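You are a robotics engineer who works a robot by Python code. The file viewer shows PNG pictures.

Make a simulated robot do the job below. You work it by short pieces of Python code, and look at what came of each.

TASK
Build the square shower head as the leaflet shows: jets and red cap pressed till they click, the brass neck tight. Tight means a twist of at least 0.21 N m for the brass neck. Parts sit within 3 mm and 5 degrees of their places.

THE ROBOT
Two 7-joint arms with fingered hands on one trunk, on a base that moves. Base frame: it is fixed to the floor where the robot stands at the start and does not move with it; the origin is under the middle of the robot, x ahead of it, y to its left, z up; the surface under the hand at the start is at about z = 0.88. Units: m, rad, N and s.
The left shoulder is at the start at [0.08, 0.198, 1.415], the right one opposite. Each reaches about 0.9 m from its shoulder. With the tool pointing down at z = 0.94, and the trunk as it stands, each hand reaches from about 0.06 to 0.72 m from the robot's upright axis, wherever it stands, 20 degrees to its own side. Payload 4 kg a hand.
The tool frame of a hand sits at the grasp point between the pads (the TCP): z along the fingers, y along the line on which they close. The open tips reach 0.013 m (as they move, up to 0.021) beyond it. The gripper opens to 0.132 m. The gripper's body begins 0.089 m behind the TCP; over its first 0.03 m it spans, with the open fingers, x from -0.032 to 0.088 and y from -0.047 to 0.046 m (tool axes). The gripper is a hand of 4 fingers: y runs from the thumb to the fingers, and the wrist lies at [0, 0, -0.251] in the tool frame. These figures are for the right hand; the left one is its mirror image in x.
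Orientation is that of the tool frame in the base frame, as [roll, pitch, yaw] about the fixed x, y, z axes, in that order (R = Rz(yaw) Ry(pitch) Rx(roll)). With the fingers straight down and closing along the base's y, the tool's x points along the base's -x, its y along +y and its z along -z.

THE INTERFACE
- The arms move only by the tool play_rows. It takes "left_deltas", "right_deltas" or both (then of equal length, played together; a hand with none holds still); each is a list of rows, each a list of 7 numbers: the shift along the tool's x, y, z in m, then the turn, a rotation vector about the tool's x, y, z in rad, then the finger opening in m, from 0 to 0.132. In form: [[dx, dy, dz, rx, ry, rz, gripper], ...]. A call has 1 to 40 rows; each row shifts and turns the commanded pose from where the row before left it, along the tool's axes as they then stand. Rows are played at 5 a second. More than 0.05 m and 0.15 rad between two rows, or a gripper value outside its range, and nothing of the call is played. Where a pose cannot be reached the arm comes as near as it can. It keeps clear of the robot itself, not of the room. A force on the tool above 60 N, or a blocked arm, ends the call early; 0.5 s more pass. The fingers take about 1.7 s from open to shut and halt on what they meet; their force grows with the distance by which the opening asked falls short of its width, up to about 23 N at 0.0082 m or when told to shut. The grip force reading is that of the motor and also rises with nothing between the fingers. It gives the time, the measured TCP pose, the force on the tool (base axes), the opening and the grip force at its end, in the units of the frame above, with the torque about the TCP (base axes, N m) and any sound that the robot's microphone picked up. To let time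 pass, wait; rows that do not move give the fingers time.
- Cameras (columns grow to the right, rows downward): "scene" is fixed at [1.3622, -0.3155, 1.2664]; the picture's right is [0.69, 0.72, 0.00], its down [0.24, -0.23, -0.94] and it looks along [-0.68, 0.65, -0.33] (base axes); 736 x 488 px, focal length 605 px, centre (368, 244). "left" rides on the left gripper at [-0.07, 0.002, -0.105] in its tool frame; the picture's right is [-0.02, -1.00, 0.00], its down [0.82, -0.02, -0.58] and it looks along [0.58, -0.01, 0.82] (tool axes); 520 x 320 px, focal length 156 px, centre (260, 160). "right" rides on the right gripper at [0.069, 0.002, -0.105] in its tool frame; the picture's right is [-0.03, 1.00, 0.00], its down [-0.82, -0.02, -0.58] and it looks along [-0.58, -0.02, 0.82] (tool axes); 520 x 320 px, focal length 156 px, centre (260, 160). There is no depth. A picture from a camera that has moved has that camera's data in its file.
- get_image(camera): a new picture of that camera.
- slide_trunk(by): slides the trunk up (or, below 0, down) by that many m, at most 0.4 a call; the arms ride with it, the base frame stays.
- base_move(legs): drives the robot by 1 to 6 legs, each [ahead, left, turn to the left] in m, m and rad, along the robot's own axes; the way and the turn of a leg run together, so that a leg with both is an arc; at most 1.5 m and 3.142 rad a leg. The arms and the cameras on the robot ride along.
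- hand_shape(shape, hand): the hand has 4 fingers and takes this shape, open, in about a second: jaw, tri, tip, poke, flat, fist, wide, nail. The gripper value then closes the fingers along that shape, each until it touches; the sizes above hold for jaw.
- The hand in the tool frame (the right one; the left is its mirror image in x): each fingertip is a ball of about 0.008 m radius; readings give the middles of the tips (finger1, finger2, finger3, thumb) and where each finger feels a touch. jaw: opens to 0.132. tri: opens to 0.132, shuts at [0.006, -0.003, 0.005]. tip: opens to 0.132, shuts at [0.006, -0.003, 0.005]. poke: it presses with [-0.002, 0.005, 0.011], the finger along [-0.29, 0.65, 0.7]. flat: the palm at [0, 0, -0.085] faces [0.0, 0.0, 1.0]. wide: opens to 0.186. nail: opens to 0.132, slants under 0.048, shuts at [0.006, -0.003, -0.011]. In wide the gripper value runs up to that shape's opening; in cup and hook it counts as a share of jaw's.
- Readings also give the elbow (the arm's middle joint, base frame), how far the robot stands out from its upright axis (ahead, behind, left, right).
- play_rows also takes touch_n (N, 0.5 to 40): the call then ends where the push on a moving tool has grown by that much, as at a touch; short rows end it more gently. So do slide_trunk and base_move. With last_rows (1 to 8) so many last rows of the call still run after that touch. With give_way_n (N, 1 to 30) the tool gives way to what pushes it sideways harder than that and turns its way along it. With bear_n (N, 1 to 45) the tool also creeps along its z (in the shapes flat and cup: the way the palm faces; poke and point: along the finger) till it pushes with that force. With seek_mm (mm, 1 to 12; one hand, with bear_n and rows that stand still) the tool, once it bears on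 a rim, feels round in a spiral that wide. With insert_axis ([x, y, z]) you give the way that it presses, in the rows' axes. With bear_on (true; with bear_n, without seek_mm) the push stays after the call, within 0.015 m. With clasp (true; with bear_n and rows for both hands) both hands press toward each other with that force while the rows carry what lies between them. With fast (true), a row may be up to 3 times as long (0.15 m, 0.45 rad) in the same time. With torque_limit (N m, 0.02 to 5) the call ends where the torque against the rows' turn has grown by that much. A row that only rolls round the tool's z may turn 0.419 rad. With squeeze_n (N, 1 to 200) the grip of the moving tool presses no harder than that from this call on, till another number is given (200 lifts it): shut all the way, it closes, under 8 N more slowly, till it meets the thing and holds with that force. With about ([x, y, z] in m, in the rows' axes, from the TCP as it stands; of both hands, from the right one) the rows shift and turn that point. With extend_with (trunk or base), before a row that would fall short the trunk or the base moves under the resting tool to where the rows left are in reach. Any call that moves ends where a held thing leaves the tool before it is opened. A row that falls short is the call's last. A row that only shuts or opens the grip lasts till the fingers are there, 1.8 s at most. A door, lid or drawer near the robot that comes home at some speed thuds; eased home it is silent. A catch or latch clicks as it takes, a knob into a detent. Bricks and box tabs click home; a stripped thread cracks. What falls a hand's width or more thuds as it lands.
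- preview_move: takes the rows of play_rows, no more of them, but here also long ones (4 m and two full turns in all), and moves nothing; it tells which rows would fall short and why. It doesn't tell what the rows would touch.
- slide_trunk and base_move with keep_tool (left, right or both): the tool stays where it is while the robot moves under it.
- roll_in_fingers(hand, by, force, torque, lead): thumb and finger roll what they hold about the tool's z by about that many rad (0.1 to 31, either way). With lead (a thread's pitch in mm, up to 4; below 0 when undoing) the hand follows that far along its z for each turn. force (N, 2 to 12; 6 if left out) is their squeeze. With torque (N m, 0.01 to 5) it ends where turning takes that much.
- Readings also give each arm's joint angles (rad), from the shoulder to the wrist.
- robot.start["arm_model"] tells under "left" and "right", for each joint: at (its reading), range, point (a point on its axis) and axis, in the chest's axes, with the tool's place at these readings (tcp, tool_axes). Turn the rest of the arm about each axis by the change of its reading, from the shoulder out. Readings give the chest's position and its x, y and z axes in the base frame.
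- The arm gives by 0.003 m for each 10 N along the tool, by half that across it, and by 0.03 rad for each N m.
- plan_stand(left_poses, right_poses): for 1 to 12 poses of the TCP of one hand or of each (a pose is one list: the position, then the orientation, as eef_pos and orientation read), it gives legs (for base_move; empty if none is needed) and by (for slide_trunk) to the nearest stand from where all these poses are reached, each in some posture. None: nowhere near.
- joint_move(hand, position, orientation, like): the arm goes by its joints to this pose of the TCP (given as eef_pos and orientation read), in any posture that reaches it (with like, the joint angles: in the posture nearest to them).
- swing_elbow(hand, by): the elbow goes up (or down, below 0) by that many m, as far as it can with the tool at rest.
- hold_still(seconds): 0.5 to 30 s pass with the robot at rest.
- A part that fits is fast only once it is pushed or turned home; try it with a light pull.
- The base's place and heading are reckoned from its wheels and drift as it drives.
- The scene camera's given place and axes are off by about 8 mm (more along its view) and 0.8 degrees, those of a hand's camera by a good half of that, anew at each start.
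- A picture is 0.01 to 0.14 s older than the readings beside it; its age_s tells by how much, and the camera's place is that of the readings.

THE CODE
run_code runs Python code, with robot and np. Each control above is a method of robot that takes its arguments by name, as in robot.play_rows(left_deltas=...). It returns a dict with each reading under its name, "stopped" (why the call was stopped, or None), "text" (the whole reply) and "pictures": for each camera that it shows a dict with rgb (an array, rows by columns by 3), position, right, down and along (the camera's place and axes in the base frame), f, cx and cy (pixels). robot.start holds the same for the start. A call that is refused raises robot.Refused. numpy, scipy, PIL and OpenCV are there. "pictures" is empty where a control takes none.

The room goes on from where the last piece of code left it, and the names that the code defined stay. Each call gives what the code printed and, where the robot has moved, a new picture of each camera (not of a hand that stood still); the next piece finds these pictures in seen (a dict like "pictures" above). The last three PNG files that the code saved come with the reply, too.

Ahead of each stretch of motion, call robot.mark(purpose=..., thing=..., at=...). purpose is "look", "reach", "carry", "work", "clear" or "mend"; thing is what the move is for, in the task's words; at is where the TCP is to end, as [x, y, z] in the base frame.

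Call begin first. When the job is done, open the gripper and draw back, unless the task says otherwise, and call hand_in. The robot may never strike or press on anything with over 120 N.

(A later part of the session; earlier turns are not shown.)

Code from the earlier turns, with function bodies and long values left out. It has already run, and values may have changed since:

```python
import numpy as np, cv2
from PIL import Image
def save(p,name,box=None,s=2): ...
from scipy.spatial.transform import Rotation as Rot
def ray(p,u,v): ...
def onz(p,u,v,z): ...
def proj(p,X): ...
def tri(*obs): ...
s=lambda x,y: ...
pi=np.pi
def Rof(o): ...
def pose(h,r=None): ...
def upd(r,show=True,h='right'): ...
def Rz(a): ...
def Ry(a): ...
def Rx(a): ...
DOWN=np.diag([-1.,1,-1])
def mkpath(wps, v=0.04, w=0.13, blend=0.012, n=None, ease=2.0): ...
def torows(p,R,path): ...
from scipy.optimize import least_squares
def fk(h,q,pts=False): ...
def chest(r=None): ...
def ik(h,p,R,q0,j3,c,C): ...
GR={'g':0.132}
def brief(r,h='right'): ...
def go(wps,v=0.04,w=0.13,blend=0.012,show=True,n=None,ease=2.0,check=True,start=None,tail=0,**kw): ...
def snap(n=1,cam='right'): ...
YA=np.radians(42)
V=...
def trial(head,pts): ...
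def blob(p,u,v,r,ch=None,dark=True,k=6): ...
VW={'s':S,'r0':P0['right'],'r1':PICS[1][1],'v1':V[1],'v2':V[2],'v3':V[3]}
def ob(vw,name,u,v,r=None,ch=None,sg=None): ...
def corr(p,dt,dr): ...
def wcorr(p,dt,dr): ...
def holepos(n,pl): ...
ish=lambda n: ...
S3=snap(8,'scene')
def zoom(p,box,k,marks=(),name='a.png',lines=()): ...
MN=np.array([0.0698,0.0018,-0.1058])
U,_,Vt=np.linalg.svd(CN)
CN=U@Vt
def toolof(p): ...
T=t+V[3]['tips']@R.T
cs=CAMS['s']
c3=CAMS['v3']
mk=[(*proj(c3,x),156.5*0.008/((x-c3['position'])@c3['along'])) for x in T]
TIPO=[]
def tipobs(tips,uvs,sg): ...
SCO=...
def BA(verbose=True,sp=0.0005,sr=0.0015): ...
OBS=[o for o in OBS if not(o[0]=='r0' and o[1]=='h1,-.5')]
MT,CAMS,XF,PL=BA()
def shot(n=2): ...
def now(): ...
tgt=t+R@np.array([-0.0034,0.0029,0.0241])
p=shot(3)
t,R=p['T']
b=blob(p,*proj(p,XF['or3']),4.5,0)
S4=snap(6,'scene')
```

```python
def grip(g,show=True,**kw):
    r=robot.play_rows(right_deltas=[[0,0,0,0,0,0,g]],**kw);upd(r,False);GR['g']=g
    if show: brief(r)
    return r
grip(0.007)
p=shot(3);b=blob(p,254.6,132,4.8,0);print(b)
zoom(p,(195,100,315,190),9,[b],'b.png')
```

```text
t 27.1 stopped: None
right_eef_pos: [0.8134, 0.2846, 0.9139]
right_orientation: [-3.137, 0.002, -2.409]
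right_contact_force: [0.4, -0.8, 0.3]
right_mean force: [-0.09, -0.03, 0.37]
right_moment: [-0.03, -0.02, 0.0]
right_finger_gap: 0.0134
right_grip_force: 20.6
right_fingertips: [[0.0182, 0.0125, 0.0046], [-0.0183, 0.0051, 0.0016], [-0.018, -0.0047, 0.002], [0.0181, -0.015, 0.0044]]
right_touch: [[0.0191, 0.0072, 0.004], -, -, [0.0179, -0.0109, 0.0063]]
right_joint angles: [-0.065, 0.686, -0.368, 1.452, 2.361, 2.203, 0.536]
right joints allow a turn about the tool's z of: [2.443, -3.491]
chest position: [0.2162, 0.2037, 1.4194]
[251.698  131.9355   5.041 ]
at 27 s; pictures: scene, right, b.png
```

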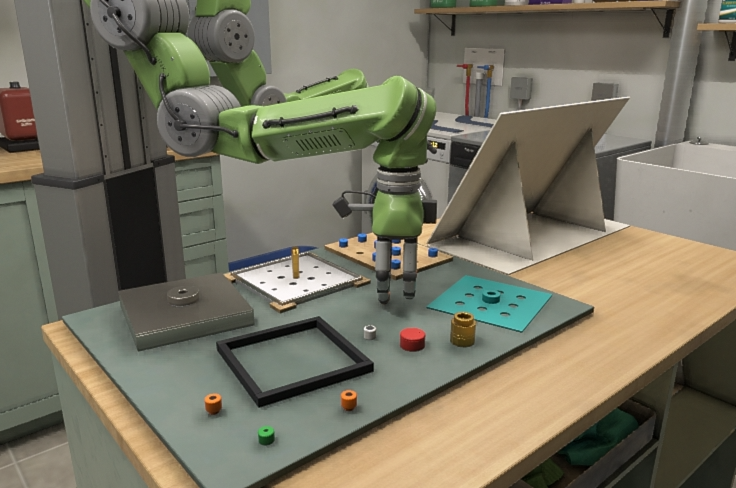

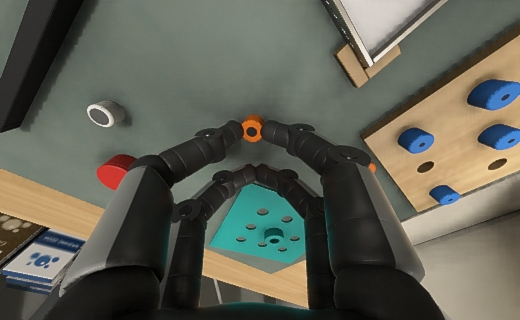

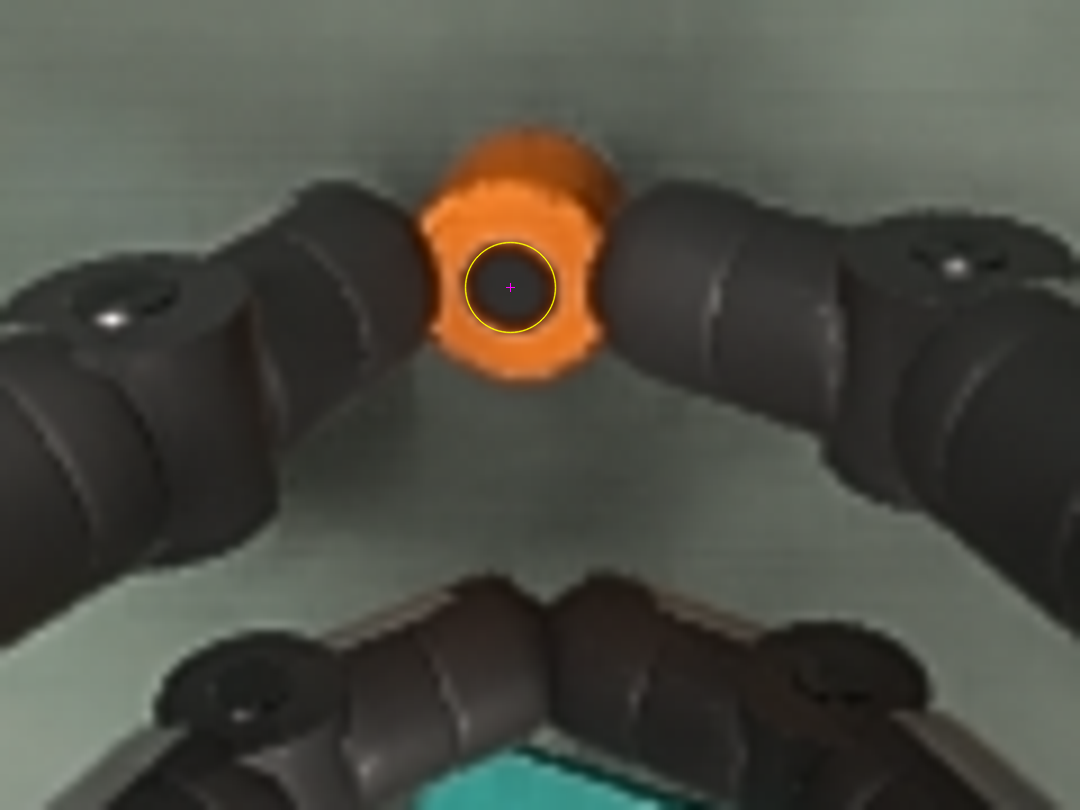

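```python
t,R=now();t=(t+pose('right')[0])/2
Rg=Rz(YA)@DOWN
h=holepos('h.5,.5',PL);tg=h-Rg@np.array([0.0186,-0.001,0]);tg[2]=0.932
robot.mark(purpose='carry',thing='orange jet',at=[tg[0],tg[1],0.912])
go([(t+[0,0,0.03],Rg),(tg+[0,0,0.01],Rg),(tg,Rg)],v=0.03,blend=0.008,start=(t,R))
p=shot(3);V.append(p['raw'])
S5=snap(6,'scene');zoom(S5,(270,225,360,300),12,[],'a.png')
HN=['h.5,.5','h.5,-.5','h-.5,.5','h-.5,-.5','h1,.5','h1,-.5','h-1,.5','h-1,-.5','h.5,1','h-.5,1','h.5,-1','h-.5,-1']
zoom(p,(150,0,370,190),6,[proj(p,holepos(n,PL)) for n in HN],'b.png')
```

```text
t 29.1 stopped: None
right_eef_pos: [0.6785, 0.2587, 0.9316]
right_orientation: [3.138, 0.003, -2.408]
right_contact_force: [-0.6, -0.3, 0.6]
right_moment: [0.01, 0.04, 0.01]
right_finger_gap: 0.0097
right_grip_force: 9.1
right_fingertips: [[0.0183, 0.0069, 0.0029], [-0.0184, 0.0056, 0.0026], [-0.0182, -0.0063, 0.002], [0.0186, -0.0111, 0.004]]
right_touch: [[0.0187, 0.004, 0.0078], -, -, [0.0189, -0.0114, 0.0118]]
right_joint angles: [-0.168, 0.286, -0.319, 2.033, 2.037, 2.655, 0.309]
right joints allow a turn about the tool's z of: [2.618, -3.316]
chest position: [0.2156, 0.2049, 1.4183]
at 29 s; pictures: scene, right, a.png, b.png
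```

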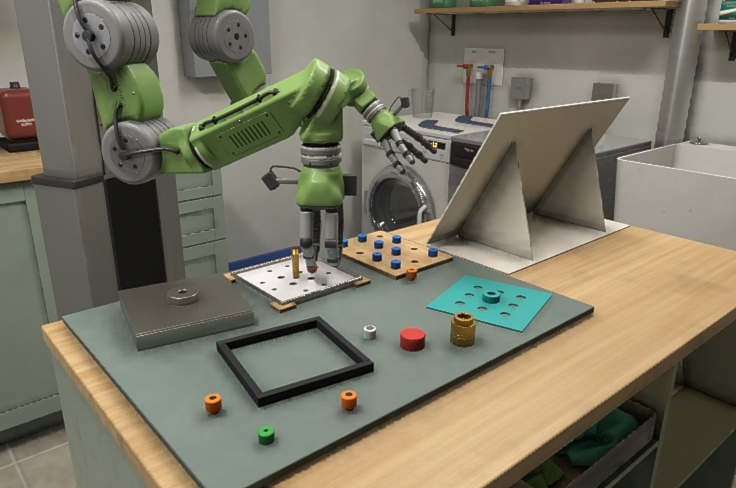

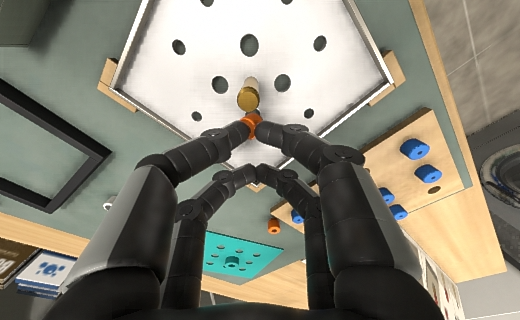

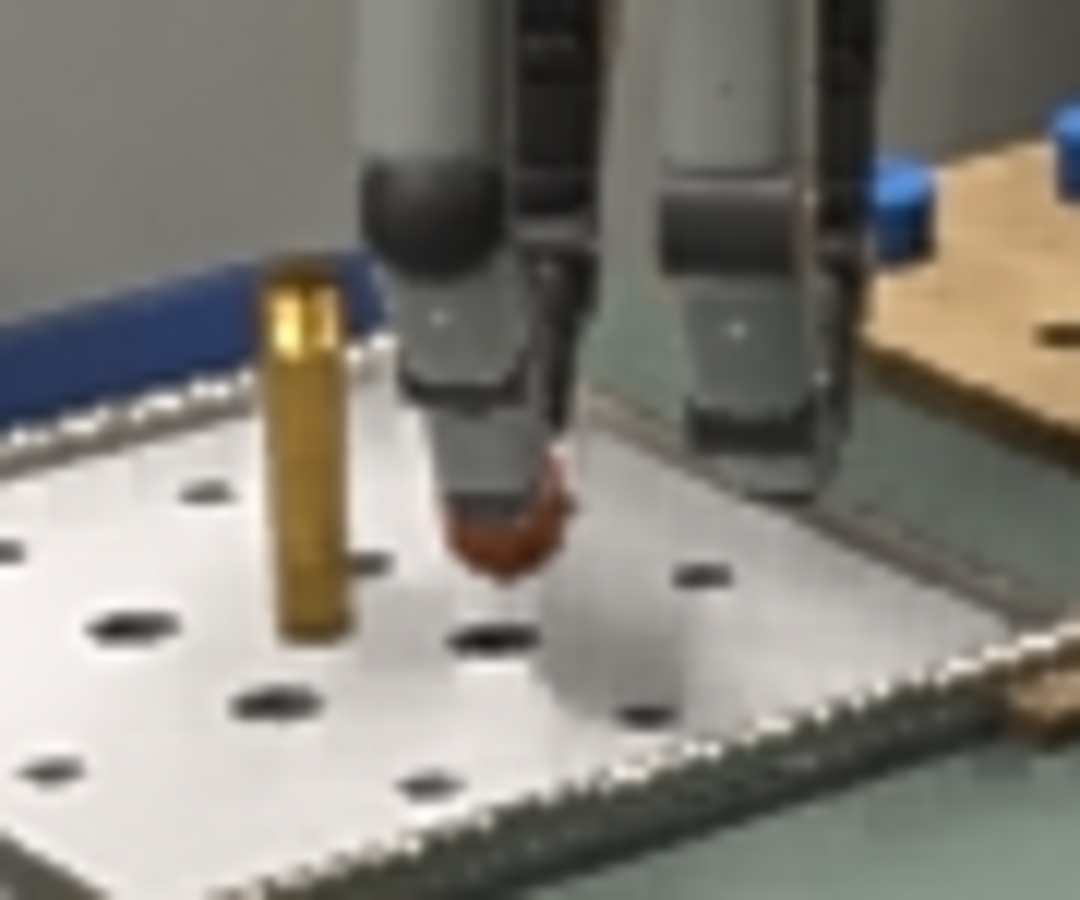

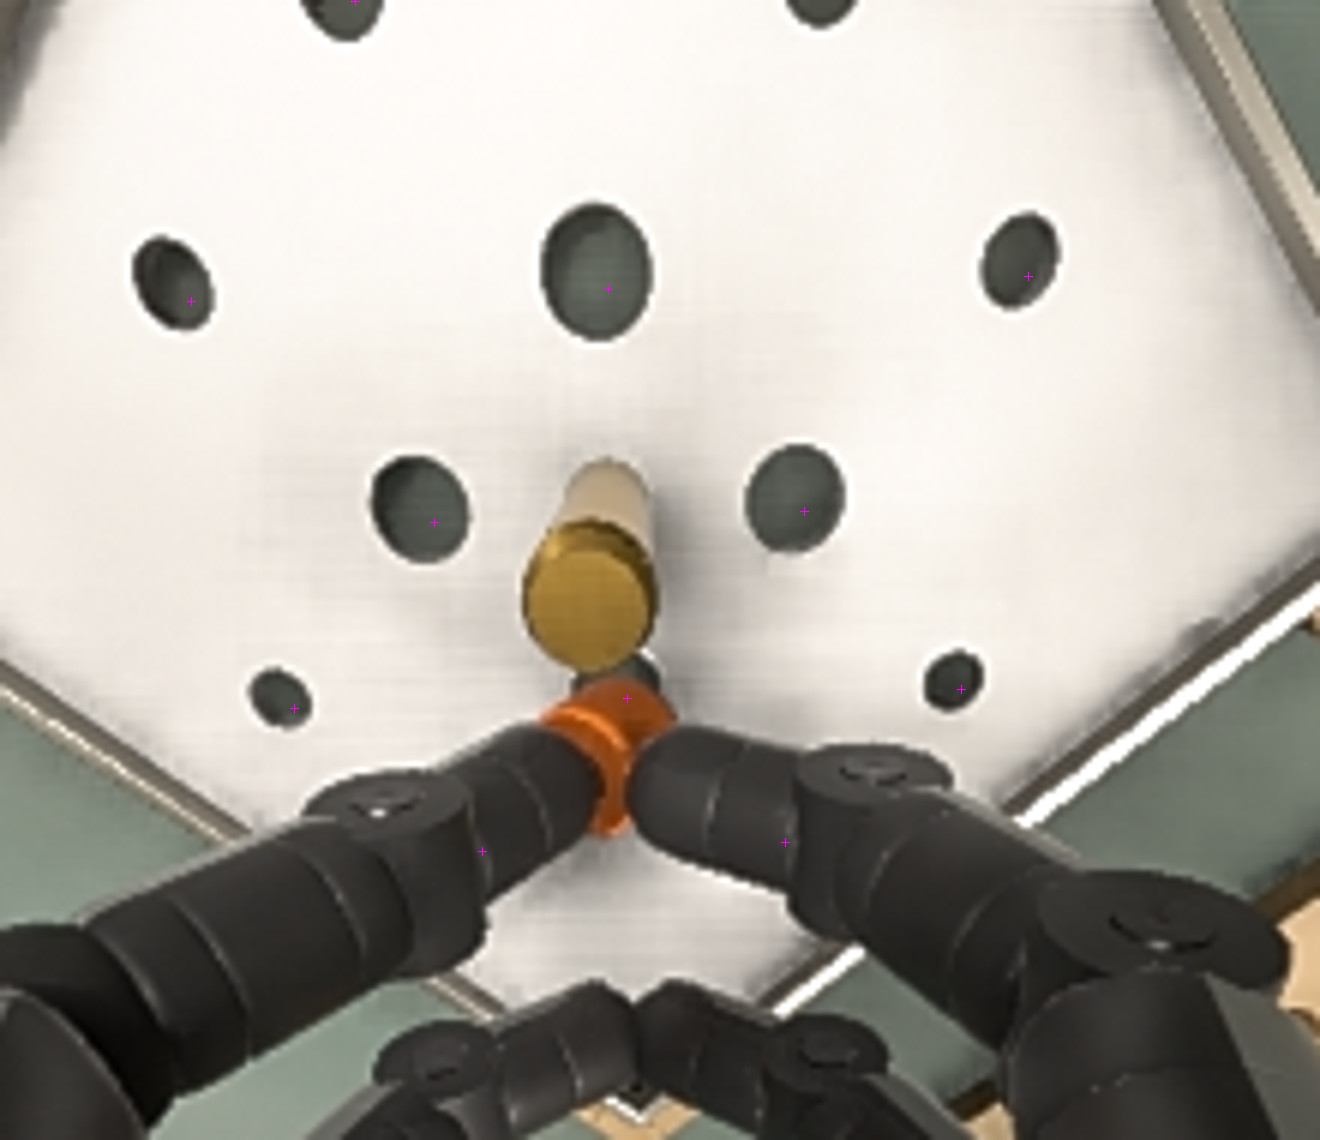

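```python
p=shot(5);S5=snap(10,'scene')
zoom(p,(225,105,280,150),24,[],'b.png')
zoom(S5,(195,385,370,455),10,[],'a.png')
zoom(S5,(295,250,330,285),28,[],'c.png')
print(np.abs(p['rgb'].astype(int)-V[-1]['rgb'])[105:150,225:280].mean())
```

```text
2.4206060606060604
at 29 s; pictures: b.png, a.png, c.png
```

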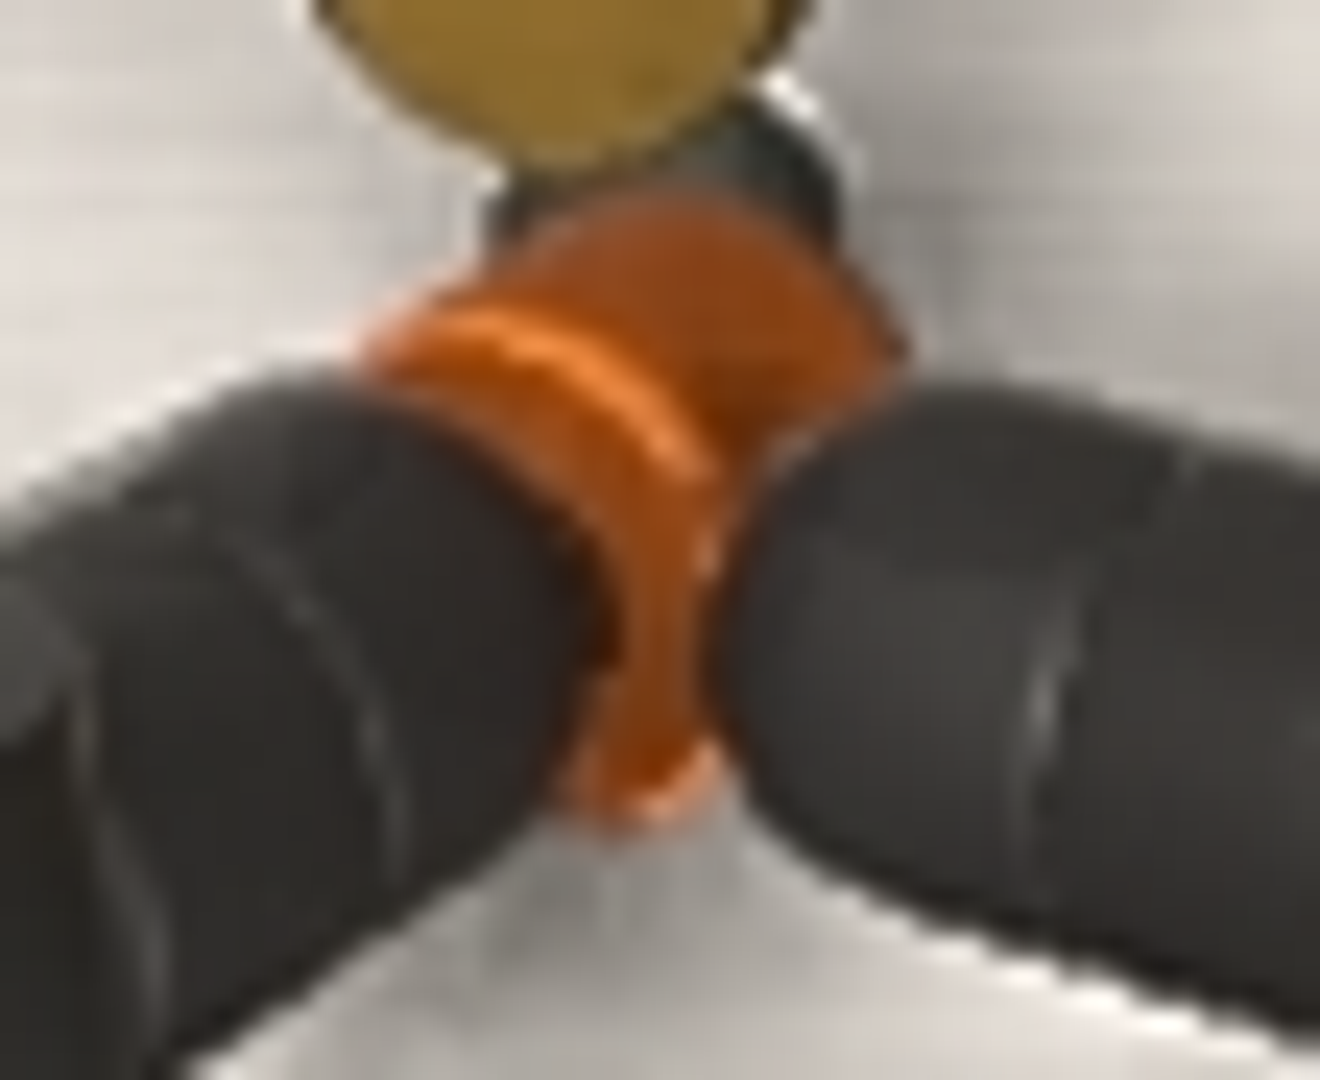

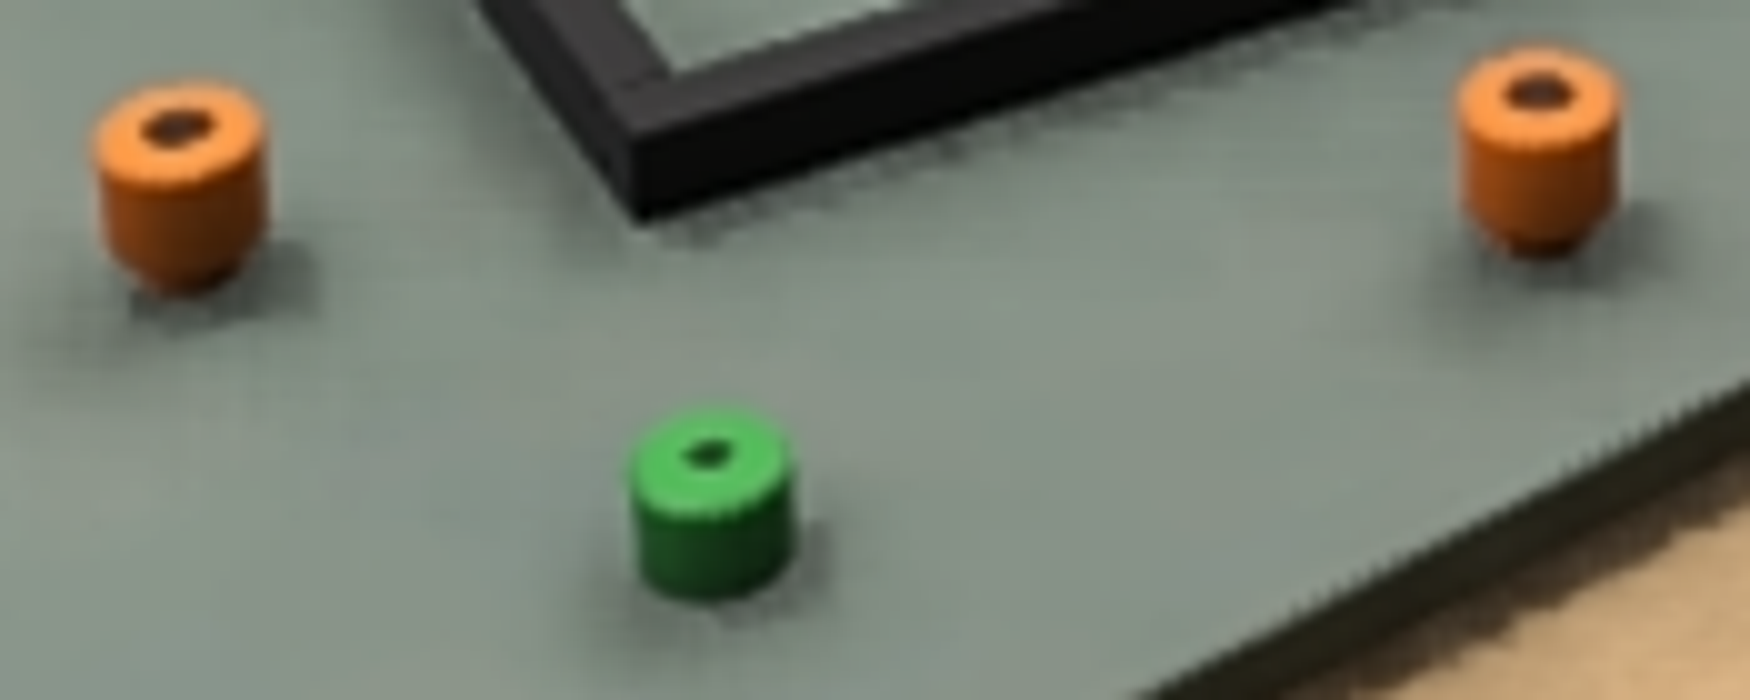

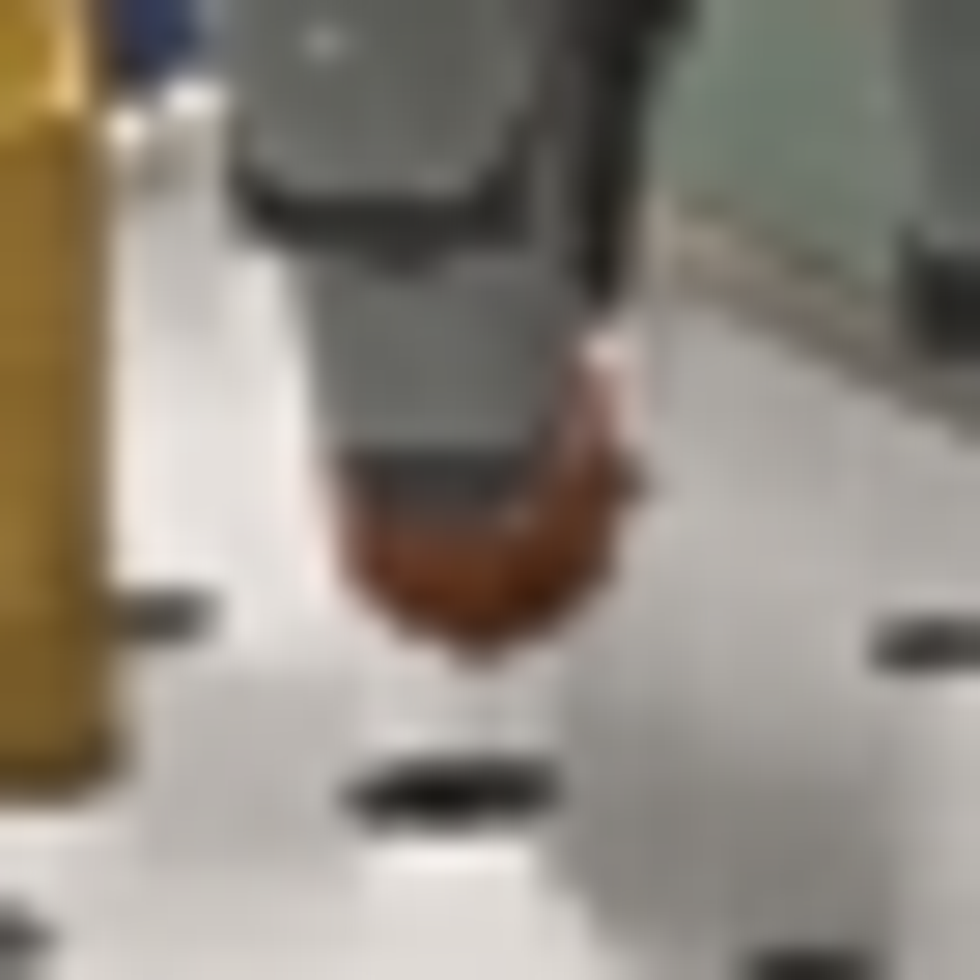

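```python
VW['v4']=V[4];VW['v5']=p['raw']
for n,x,y,r,ch in [('or3',254.6,132,4.8,0)]: ob('v4',n,x,y,r,ch)
c4=corr(V[4],MT[:3],MT[3:])
for n,r,ch in [('b7',2.6,2),('b8',1.7,2),('th1',6,0),('hub',3,1),('t1',4,(-1,1,0)),('t2',4,(-1,1,0)),('t3',3.5,(-1,1,0)),('t4',3,(-1,1,0)),('b5',2.7,2),('th2',7,0)]:
    b=blob(c4,*(proj(c4,XF[n])+[0,-1]),r,ch);b=blob(c4,*b[:2],r,ch);print(n,b,proj(c4,XF[n]));OBS.append(('v4',n,b[0],b[1],0.2))
for n,x,y,r in [('h-.5,-.5',597,272,10),('h.5,-.5',420,509,8.5),('h-.5,.5',795,498,8.5),('h.5,-1',173,283,7),('h-1,.5',1020,260,7),('h1,-.5',281,698,5),('h-.5,1',954,681,5)]: ob('v5',n,150+x/6,y/6,r)
for n,r,ch in [('hub',2,1),('t1',2.6,(-1,1,0)),('t2',2.6,(-1,1,0))]:
    b=blob(p,*(proj(p,XF[n])+[-1,-1]),r,ch);b=blob(p,*b[:2],r,ch);print(n,b,proj(p,XF[n]));OBS.append(('v5',n,b[0],b[1],0.3))
ob('v5','stud',150+588/6,611/6,sg=0.3);ob('r0','stud',200+908/4,425/4);ob('s','stud',215+561/7,225+158/7)
MT,CAMS,XF,PL=BA(sp=0.0008,sr=0.002)
def circ(c,r,ax=(0,0,1),n=40):
    ax=np.array(ax,float);ax/=np.linalg.norm(ax);e1=np.cross(ax,[1,0.01,0]);e1/=np.linalg.norm(e1);e2=np.cross(ax,e1);a=np.linspace(0,2*pi,n)[:,None]
    return np.array(c)+r*(np.cos(a)*e1+np.sin(a)*e2)
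def jetlines(cam,top,ax=(0,0,-1),r=0.008,h=0.012,rs=0.005,hs=0.018):
    ax=np.array(ax,float);return [proj(cam,circ(top+ax*d,q,ax)) for d,q in ((0,r),(h,r),(hs,rs))]
cs=CAMS['s']
zoom(S5,(195,385,370,455),10,[],'a.png',jetlines(cs,XF['or1'])+jetlines(cs,XF['or2'])+jetlines(cs,XF['gr'],r=0.0075,h=0.011,rs=0.0075,hs=0.011))
```

```text
b7 [422.1979 145.1016   2.2937] [422.9695 147.4062]
b8 [450.6174 200.2401   1.5593] [451.1093 202.2206]
th1 [425.7451 167.4125   6.305 ] [426.2623 169.33  ]
hub [274.4685 241.4477   3.393 ] [274.5709 242.6897]
t1 [262.6805 211.9234   4.2998] [262.7757 213.327 ]
t2 [287.0663 219.4548   4.0641] [287.1655 220.7949]
t3 [251.0067 226.8793   3.8126] [251.1179 228.1219]
t4 [241.1374 239.4061   3.3642] [241.1944 240.5206]
b5 [511.4132 141.2597   2.3489] [512.2264 143.9071]
th2 [497.5955 164.4868   6.3435] [498.1861 166.6224]
hub [231.7198 265.8449   2.0772] [232.9071 265.9159]
t1 [220.8065 247.0887   2.7511] [222.0427 247.1706]
t2 [239.311  251.1081   2.6262] [240.4402 251.1957]
cost 31.79435329584812 339 134
mount [0.0025 0.0006 0.0076 0.0096 0.0099 0.0014] [0.0004 0.0008 0.0012 0.0025 0.0032 0.0036] tip [0.0001 0.0045]
plate [ 0.6451  0.2283  0.8987 -0.0499  0.017   0.0511] [0.0007 0.0009 0.0012 0.0046 0.0001 0.0002]
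s [ 0.0049  0.0171  0.0011  0.0025 -0.0034  0.007 ]
r0 [ 0.0031  0.0046  0.0006 -0.0006 -0.0012  0.0128]
r1 [-0.0005  0.0052  0.      0.0003  0.0001  0.0099]
v1 [-0.0007 -0.0006 -0.0003 -0.0007  0.0006  0.0015]
v2 [ 0.0001 -0.0003 -0.0008 -0.0006  0.0003 -0.0007]
v3 [ 0.     -0.0002  0.0002  0.0001  0.0001 -0.0011]
v4 [ 0.0004  0.0006  0.001   0.0008  0.0004 -0.001 ]
v5 [ 0.0002  0.0008 -0.0005  0.0004 -0.0001  0.0014]
{'b5': [0.6817, 0.418, 0.9127], 'b6': [0.6795, 0.374, 0.9127], 'b7': [0.7255, 0.3717, 0.9128], 'b8': [0.7298, 0.4597, 0.9127], 'cov': [0.6389, 0.0406, 0.9294], 'gr': [0.9432, -0.032, 0.9033], 'hub': [0.902, 0.3911, 0.9066], 'or1': [0.8691, -0.0462, 0.9105], 'or2': [0.9594, 0.0605, 0.9105], 'or3': [0.7988, 0.272, 0.9106], 'or4': [0.7656, 0.367, 0.9105], 'stud': [0.6452, 0.2285, 0.9489], 't1': [0.8775, 0.3494, 0.8954], 't2': [0.869, 0.3824, 0.8954], 't3': [0.9105, 0.3582, 0.8954], 't4': [0.9434, 0.3668, 0.8954], 't5': [0.8932, 0.4238, 0.8954], 'tc': [0.7498, 0.3463, 0.9002], 'te1': [0.8518, 0.3054, 0.8949], 'te2': [0.816, 0.4408, 0.8949], 'te4': [0.9874, 0.3411, 0.895], 'th1': [0.7275, 0.4158, 0.9003], 'th2': [0.6836, 0.4622, 0.9003], 'wh': [0.8612, 0.1847, 0.9071]}
at 29 s; pictures: a.png
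```

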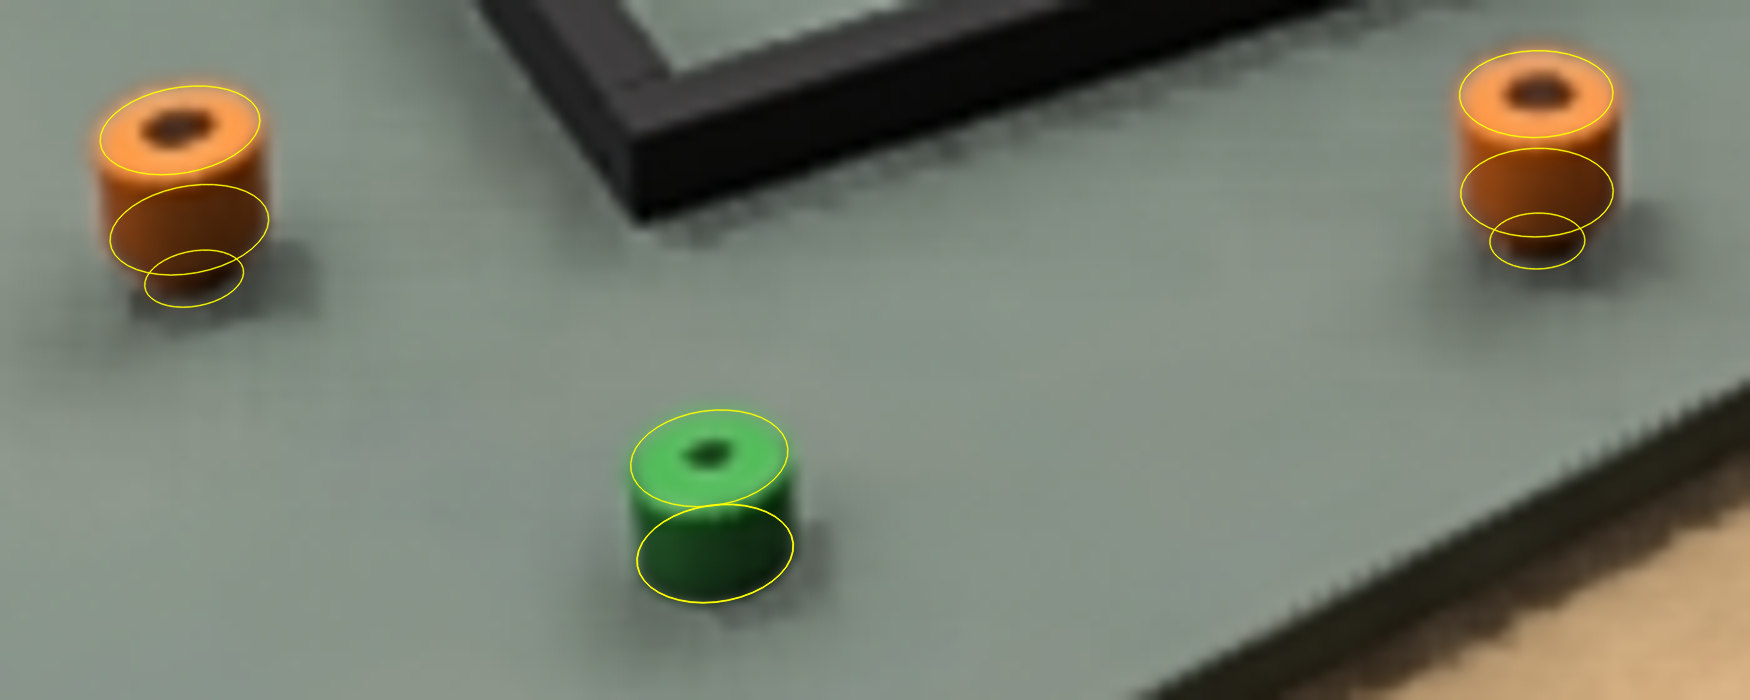

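```python
c5=CAMS['v5'];cs=CAMS['s']
for n,x,y,x2 in [('big',371,509,469),('big',541,272,653),('small',249,698,313),('stud',526,611,650)]:
    z=0.949 if n=='stud' else 0.8987
    print(n,np.linalg.norm(onz(c5,150+x/6,y/6,z)-onz(c5,150+x2/6,y/6,z)))
tc0=dict(position=MN,right=CN[:,0],down=CN[:,1],along=CN[:,2],f=156.5,cx=260.,cy=160.)
TC=corr(tc0,MT[:3],MT[3:])
def toolc(cam):
    C=np.array([cam['right'],cam['down'],cam['along']]).T;Ct=np.array([TC['right'],TC['down'],TC['along']]).T;R=C@Ct.T
    return cam['position']-R@TC['position'],R
t,R=toolc(c5);print(t,Rot.from_matrix(R).as_euler('xyz'))
hp=lambda L_:np.array([(225+x/24,105+y/24) for x,y in L_]);sp_=lambda L_:np.array([(295+x/28,250+y/28) for x,y in L_])
toprim=hp([(365,355),(480,305),(600,350),(715,470),(725,745),(620,845)]);botrim=hp([(620,200),(690,192),(790,235),(905,350)]);dot=hp([(622,620),(590,540)])
sil=sp_([(345,560),(400,620),(480,650),(560,620),(615,560),(625,460)])
def dcurve(P,C):
    return np.min(np.linalg.norm(P[:,None]-C[None],axis=2),1)
def axof(a,b): v=np.array([np.tan(b),np.tan(a),1]);return v/np.linalg.norm(v)
def f(x):
    top=t+R@x[:3];ax=R@axof(*x[3:5])
    r1=dcurve(toprim,proj(c5,circ(top+ax*0.0005,0.0085,ax,400)))/0.4;r2=dcurve(botrim,proj(c5,circ(top+ax*0.012,0.0085,ax,400)))/0.4
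    r3=dcurve(dot,proj(c5,circ(top,0.0038,ax,400)))/0.6
    hull=cv2.convexHull(np.concatenate([proj(cs,circ(top+ax*d,q,ax,60)) for d,q in ((0,.0085),(.012,.0085),(.017,.005))]).astype(np.float32))
    r4=np.array([cv2.pointPolygonTest(hull,tuple(map(float,q)),True) for q in sil])/0.6
    return np.r_[r1,r2,r3,r4]
for a0 in (0.4,0.8):
    s_=least_squares(f,[0.019,-0.005,0.008,a0,0],x_scale=[.001]*3+[.1]*2,diff_step=1e-2);x=s_.x;print(x,np.degrees(x[3:]),s_.cost)
top=t+R@x[:3];ax=R@axof(*x[3:5]);JX=x.copy()
zoom(p,(225,105,280,150),20,[],'b.png',jetlines(c5,top,ax,.0085,.012,.005,.017))
zoom(S5,(295,250,330,285),24,[proj(cs,holepos('h.5,.5',PL))],'c.png',jetlines(cs,top,ax,.0085,.012,.005,.017))
print('stem tip in tool',x[:3]+axof(*x[3:5])*0.017,'hole in tool',R.T@(holepos('h.5,.5',PL)-t))
```

```text
big 0.012546974108603387
big 0.012724321704941088
small 0.00911722143776229
stud 0.010474518174020285
[0.6769 0.2592 0.9313] [ 3.1388  0.0028 -2.4081]
[ 0.0183 -0.0058  0.0066  0.5315 -0.01  ] [30.4517 -0.5737] 3.031992224789903
[ 0.0184 -0.0058  0.0064  0.5232 -0.0093] [29.9769 -0.5354] 2.9905708324621183
stem tip in tool [0.0182 0.0027 0.0211] hole in tool [ 0.0203 -0.0017  0.0325]
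at 29 s; pictures: b.png, c.png
```

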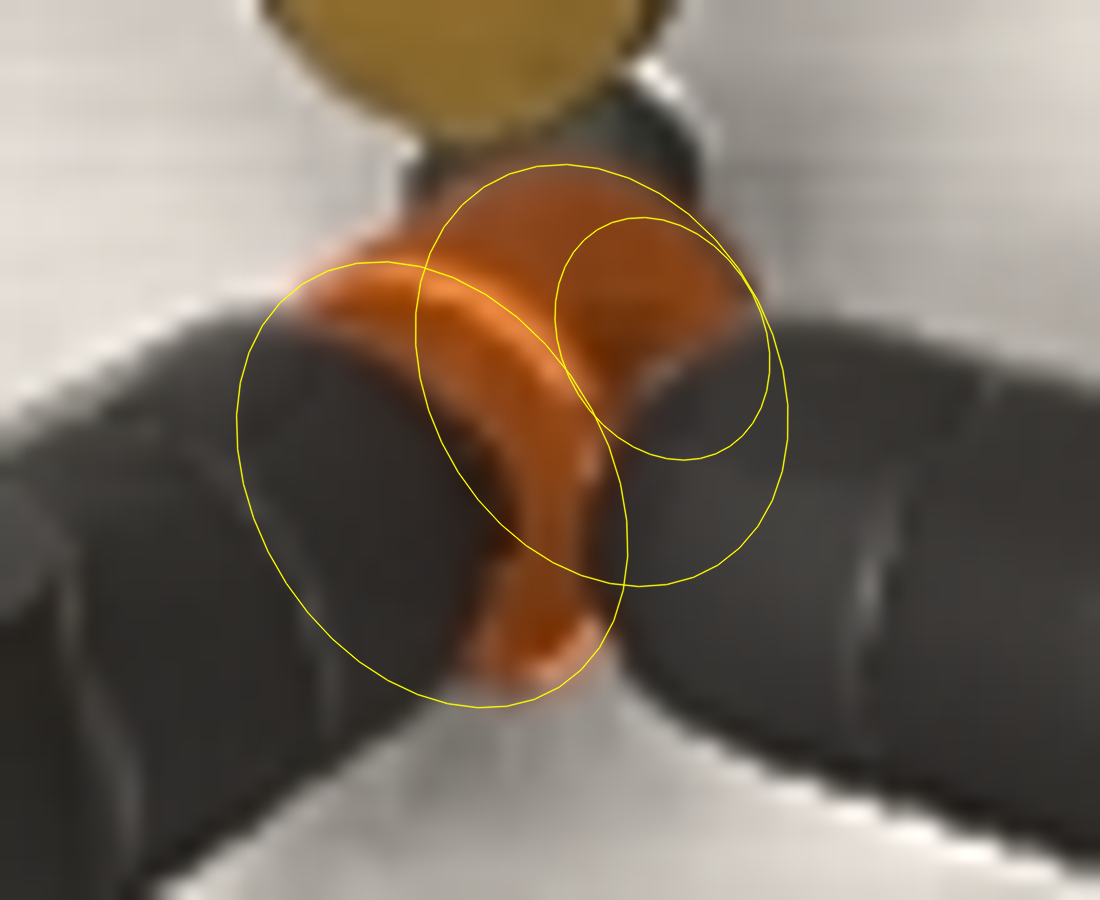

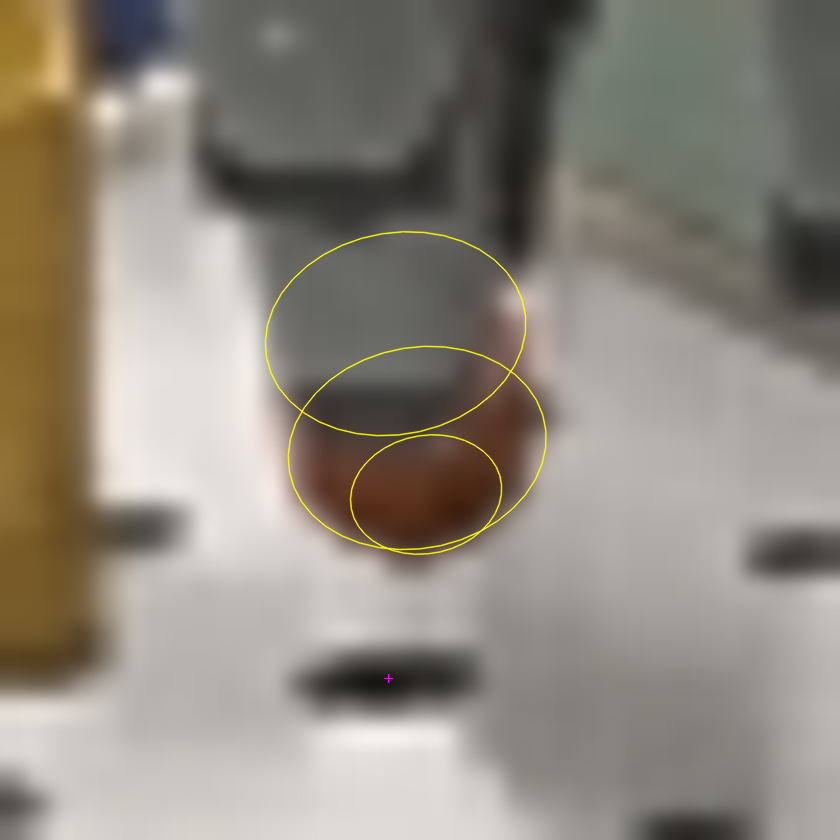

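```python
FILLED={}
def feat(cam,c,r,ch=None,tol=0.12,init=None):
    C=proj(cam,circ(c,r));x,y=C[:-1].T
    if x.min()<2 or x.max()>518 or y.min()<2 or y.max()>318: return None
    cr=x*np.roll(y,-1)-np.roll(x,-1)*y;A=cr.sum()/2;cen=np.array([((x+np.roll(x,-1))*cr).sum(),((y+np.roll(y,-1))*cr).sum()])/(6*A);re=np.sqrt(abs(A)/pi)
    rr=max(np.ptp(x),np.ptp(y))/2
    b=blob(cam,*(cen if init is None else init),rr,ch);b=blob(cam,*b[:2],rr,ch)
    if abs(b[2]/re-1)>tol or np.linalg.norm(b[:2]-cen)>6: return None
    return b[:2]-(cen-proj(cam,c)),b[2]/re
def locate(p,verbose=True,extra=()):
    O=[]
    for n in HN:
        X=holepos(n,PL);big='1' not in n
        if n in FILLED: X=X+[0,0,FILLED[n]];f_=feat(p,X,0.0039 if big else 0.002,0 if big else 2,0.25)
        else: f_=feat(p,X,0.00625 if big else 0.0045)
        if f_ is not None: O.append((n,X,f_[0],f_[1]))
    O+=list(extra)
    def f(x):
        c=wcorr(p,x[:3],x[3:]);return np.r_[np.ravel([(proj(c,X)-uv)/0.15 for n,X,uv,_ in O]),x[:3]/0.001,x[3:]/0.002]
    s_=least_squares(f,np.zeros(6),x_scale=0.001,loss='cauchy',f_scale=2.) if False else least_squares(f,np.zeros(6),x_scale=0.001,loss='soft_l1')
    c=wcorr(p,s_.x[:3],s_.x[3:]);c['T']=toolc(c)
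    if verbose: print('locate',s_.x.round(4),[(n,round(k,2),round(float(np.linalg.norm(proj(c,X)-uv)),2)) for n,X,uv,k in O])
    return c
c=locate(p);t,R=c['T']
tipT=JX[:3]+axof(*JX[3:5])*0.017
h=holepos('h.5,.5',PL);Rn=Rg@Rx(np.radians(18))
aim=h+Rg[:,1]*0.0005
robot.mark(purpose='mend',thing='orange jet',at=list(aim-Rn@tipT))
go([(aim+[0,0,0.004]-Rn@tipT,Rn)],start=(t,R),w=0.08)
p=shot(3);c=locate(p);t,R=c['T'];print('tip-hole',Rg.T@(t+R@tipT-h))
zoom(c,(215,95,290,155),14,[],'b.png',jetlines(c,t+R@JX[:3],R@axof(*JX[3:5]),.0085,.012,.005,.017)+[proj(c,circ(h,.0063))])
zoom(snap(6,'scene'),(285,245,345,290),18,[],'c.png')
```

```text
locate [ 0.0005  0.0006 -0.0012 -0.0004  0.0004  0.0083] [('h.5,-.5', np.float64(1.03), 0.08), ('h-.5,.5', np.float64(1.04), 0.06), ('h-.5,-.5', np.float64(1.04), 0.1), ('h1,.5', np.float64(1.05), 3.0), ('h1,-.5', np.float64(0.96), 0.06), ('h-1,.5', np.float64(0.98), 0.02), ('h-.5,1', np.float64(0.96), 0.02), ('h.5,-1', np.float64(0.98), 0.04)]
t 30.4 stopped: stopped in row 4 (right hand): the held thing left the tool; the commanded pose is now the measured one
right_eef_pos: [0.6755, 0.2588, 0.9303]
right_orientation: [-3.044, -0.003, -2.409]
right_contact_force: [0.2, -0.2, -0.1]
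right_moment: [0.0, 0.0, 0.0]
right_finger_gap: 0.0077
right_grip_force: 8.5
right_fingertips: [[0.0189, 0.0044, 0.0017], [-0.0186, 0.0061, 0.0026], [-0.0175, -0.0062, 0.0022], [0.019, -0.0081, 0.0023]]
right_joint angles: [-0.237, 0.272, -0.312, 2.033, 1.95, 2.625, 0.36]
right joints allow a turn about the tool's z of: [2.618, -3.316]
chest position: [0.2157, 0.2045, 1.4183]
stopped in row 4 (right hand): the held thing left the tool; the commanded pose is now the measured one
locate [-0.     -0.0004  0.0004 -0.0007 -0.0003  0.0002] [('h.5,-.5', np.float64(1.0), 0.06), ('h-.5,.5', np.float64(1.02), 0.12), ('h-.5,-.5', np.float64(1.01), 0.03), ('h1,-.5', np.float64(0.94), 0.04), ('h-1,.5', np.float64(0.96), 0.02), ('h-.5,1', np.float64(0.96), 0.09), ('h.5,-1', np.float64(0.96), 0.06)]
tip-hole [-0.0004  0.0026 -0.0098]
at 30 s; pictures: scene, right, b.png, c.png
```

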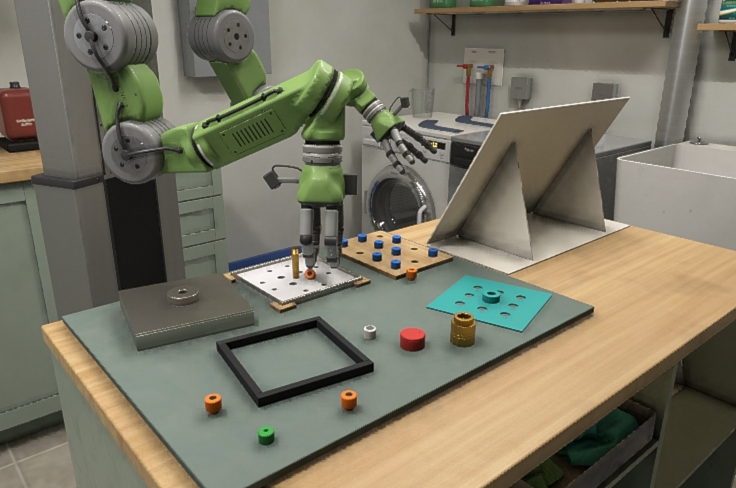

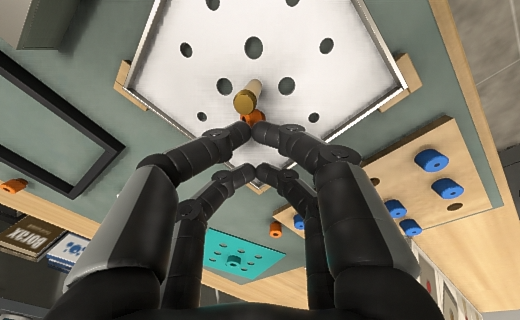

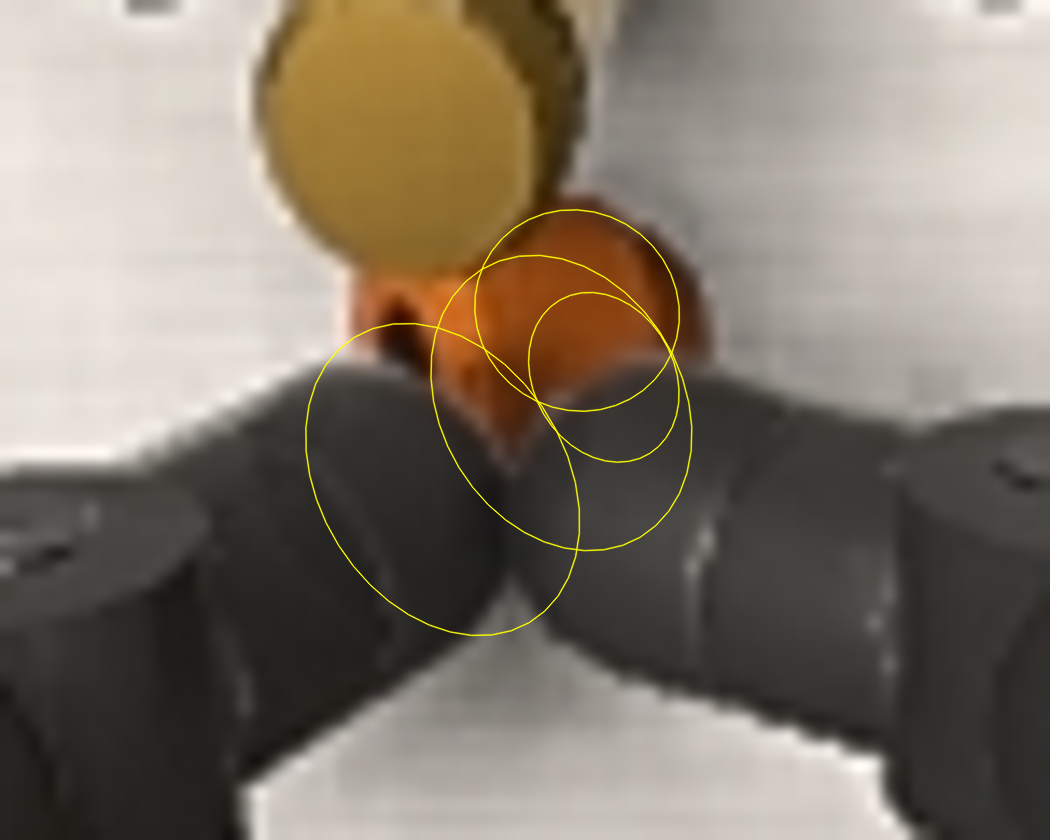

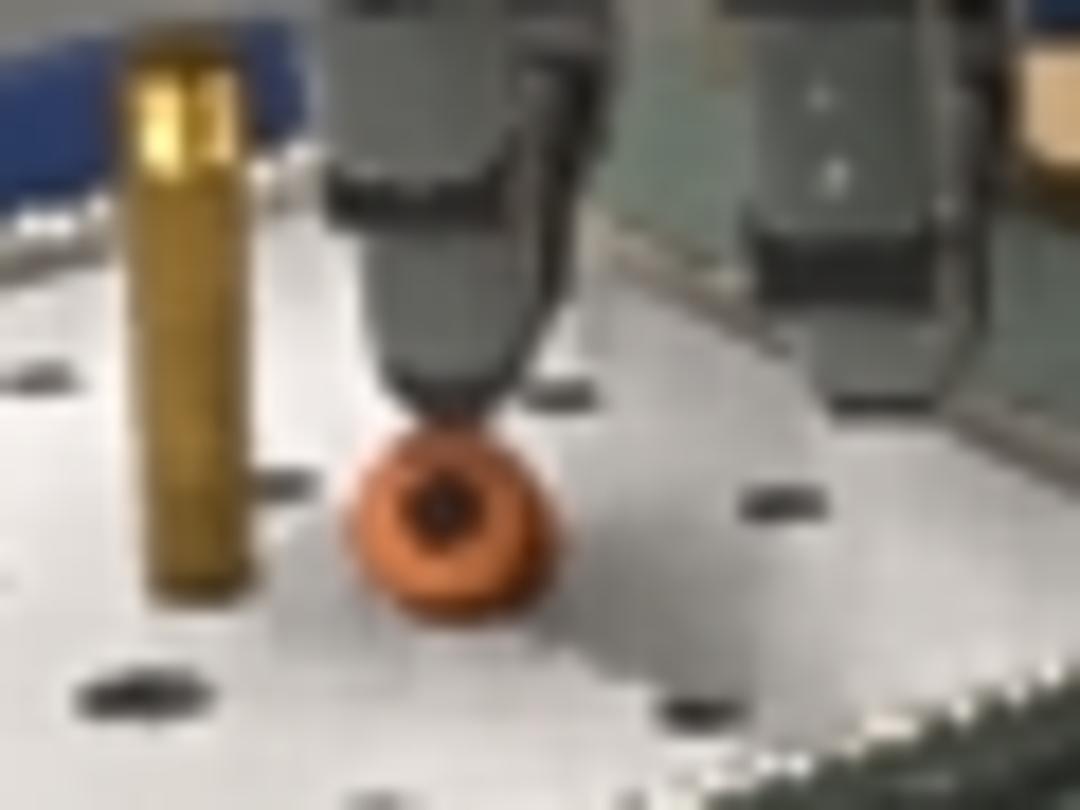

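```python
S6=snap(10,'scene');p=shot(5);c=locate(p);t,R=c['T']
hp=lambda L_:np.array([(215+x/14,95+y/14) for x,y in L_]);sp_=lambda L_:np.array([(285+x/18,245+y/18) for x,y in L_])
X,e=tri((cs,*sp_([(440,508)])[0]),(c,*hp([(405,345)])[0]));print('dot',Rg.T@(X-h),e)
silS=sp_([(352,520),(380,595),(455,628),(530,595),(560,540),(520,455),(385,450)]);silH=hp([(352,310),(580,195),(660,230),(703,290)])
def hull(cam,top,ax): return cv2.convexHull(np.concatenate([proj(cam,circ(top+ax*d,q,ax,60)) for d,q in ((0,.008),(0.001,.0085),(.012,.0085),(.017,.005))]).astype(np.float32))
def f(x):
    top=h+Rg@x[:3];ax=Rg@Rot.from_rotvec([-x[3],x[4],0]).apply([0,0,1])
    a=hull(cs,top,ax);b=hull(c,top,ax)
    return np.r_[(proj(cs,top)-sp_([(440,508)])[0])/0.4,(proj(c,top)-hp([(405,345)])[0])/[0.6,1.5],[cv2.pointPolygonTest(a,tuple(map(float,q)),True)/0.5 for q in silS],[cv2.pointPolygonTest(b,tuple(map(float,q)),True)/0.5 for q in silH]]
s_=least_squares(f,[0.001,-0.008,-0.01,0.9,0.01],x_scale=[.001]*3+[.1]*2,diff_step=1e-2);x=s_.x;print(x,np.degrees(x[3:]),s_.cost)
top=h+Rg@x[:3];ax=Rg@Rot.from_rotvec([-x[3],x[4],0]).apply([0,0,1])
zoom(c,(225,100,280,140),22,[],'b.png',jetlines(c,top,ax,.0085,.012,.005,.017))
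zoom(c,(225,100,280,140),22,[],'a.png')
zoom(S6,(295,260,325,285),30,[],'c.png',jetlines(cs,top,ax,.0085,.012,.005,.017))
for d,q in ((0,.0085),(.012,.0085),(.017,.005)):
    C=(circ(top+ax*d,q,ax,60)-h)@Rg;print(d,'lowest',C[C[:,2].argmax()],'highest',C[C[:,2].argmin()])
```

```text
locate [-0.     -0.0004  0.0004 -0.0006 -0.0003  0.0002] [('h.5,-.5', np.float64(1.0), 0.06), ('h-.5,.5', np.float64(1.01), 0.12), ('h-.5,-.5', np.float64(1.01), 0.04), ('h1,-.5', np.float64(0.94), 0.03), ('h-1,.5', np.float64(0.96), 0.02), ('h-.5,1', np.float64(0.95), 0.08), ('h.5,-1', np.float64(0.95), 0.06)]
dot [ 0.0016 -0.0083 -0.0117] [0.0006, 0.0006]
[ 0.0011 -0.0085 -0.0117  1.0238 -0.0716] [58.6588 -4.1034] 2.6143534004546614
0 lowest [ 0.0009 -0.0129 -0.0044] highest [ 0.0007 -0.0041 -0.019 ]
0.012 lowest [ 0.0002 -0.0027  0.0018] highest [-0.      0.0061 -0.0128]
0.017 lowest [-0.      0.0034  0.0014] highest [-0.0002  0.0086 -0.0072]
at 30 s; pictures: b.png, a.png, c.png
```

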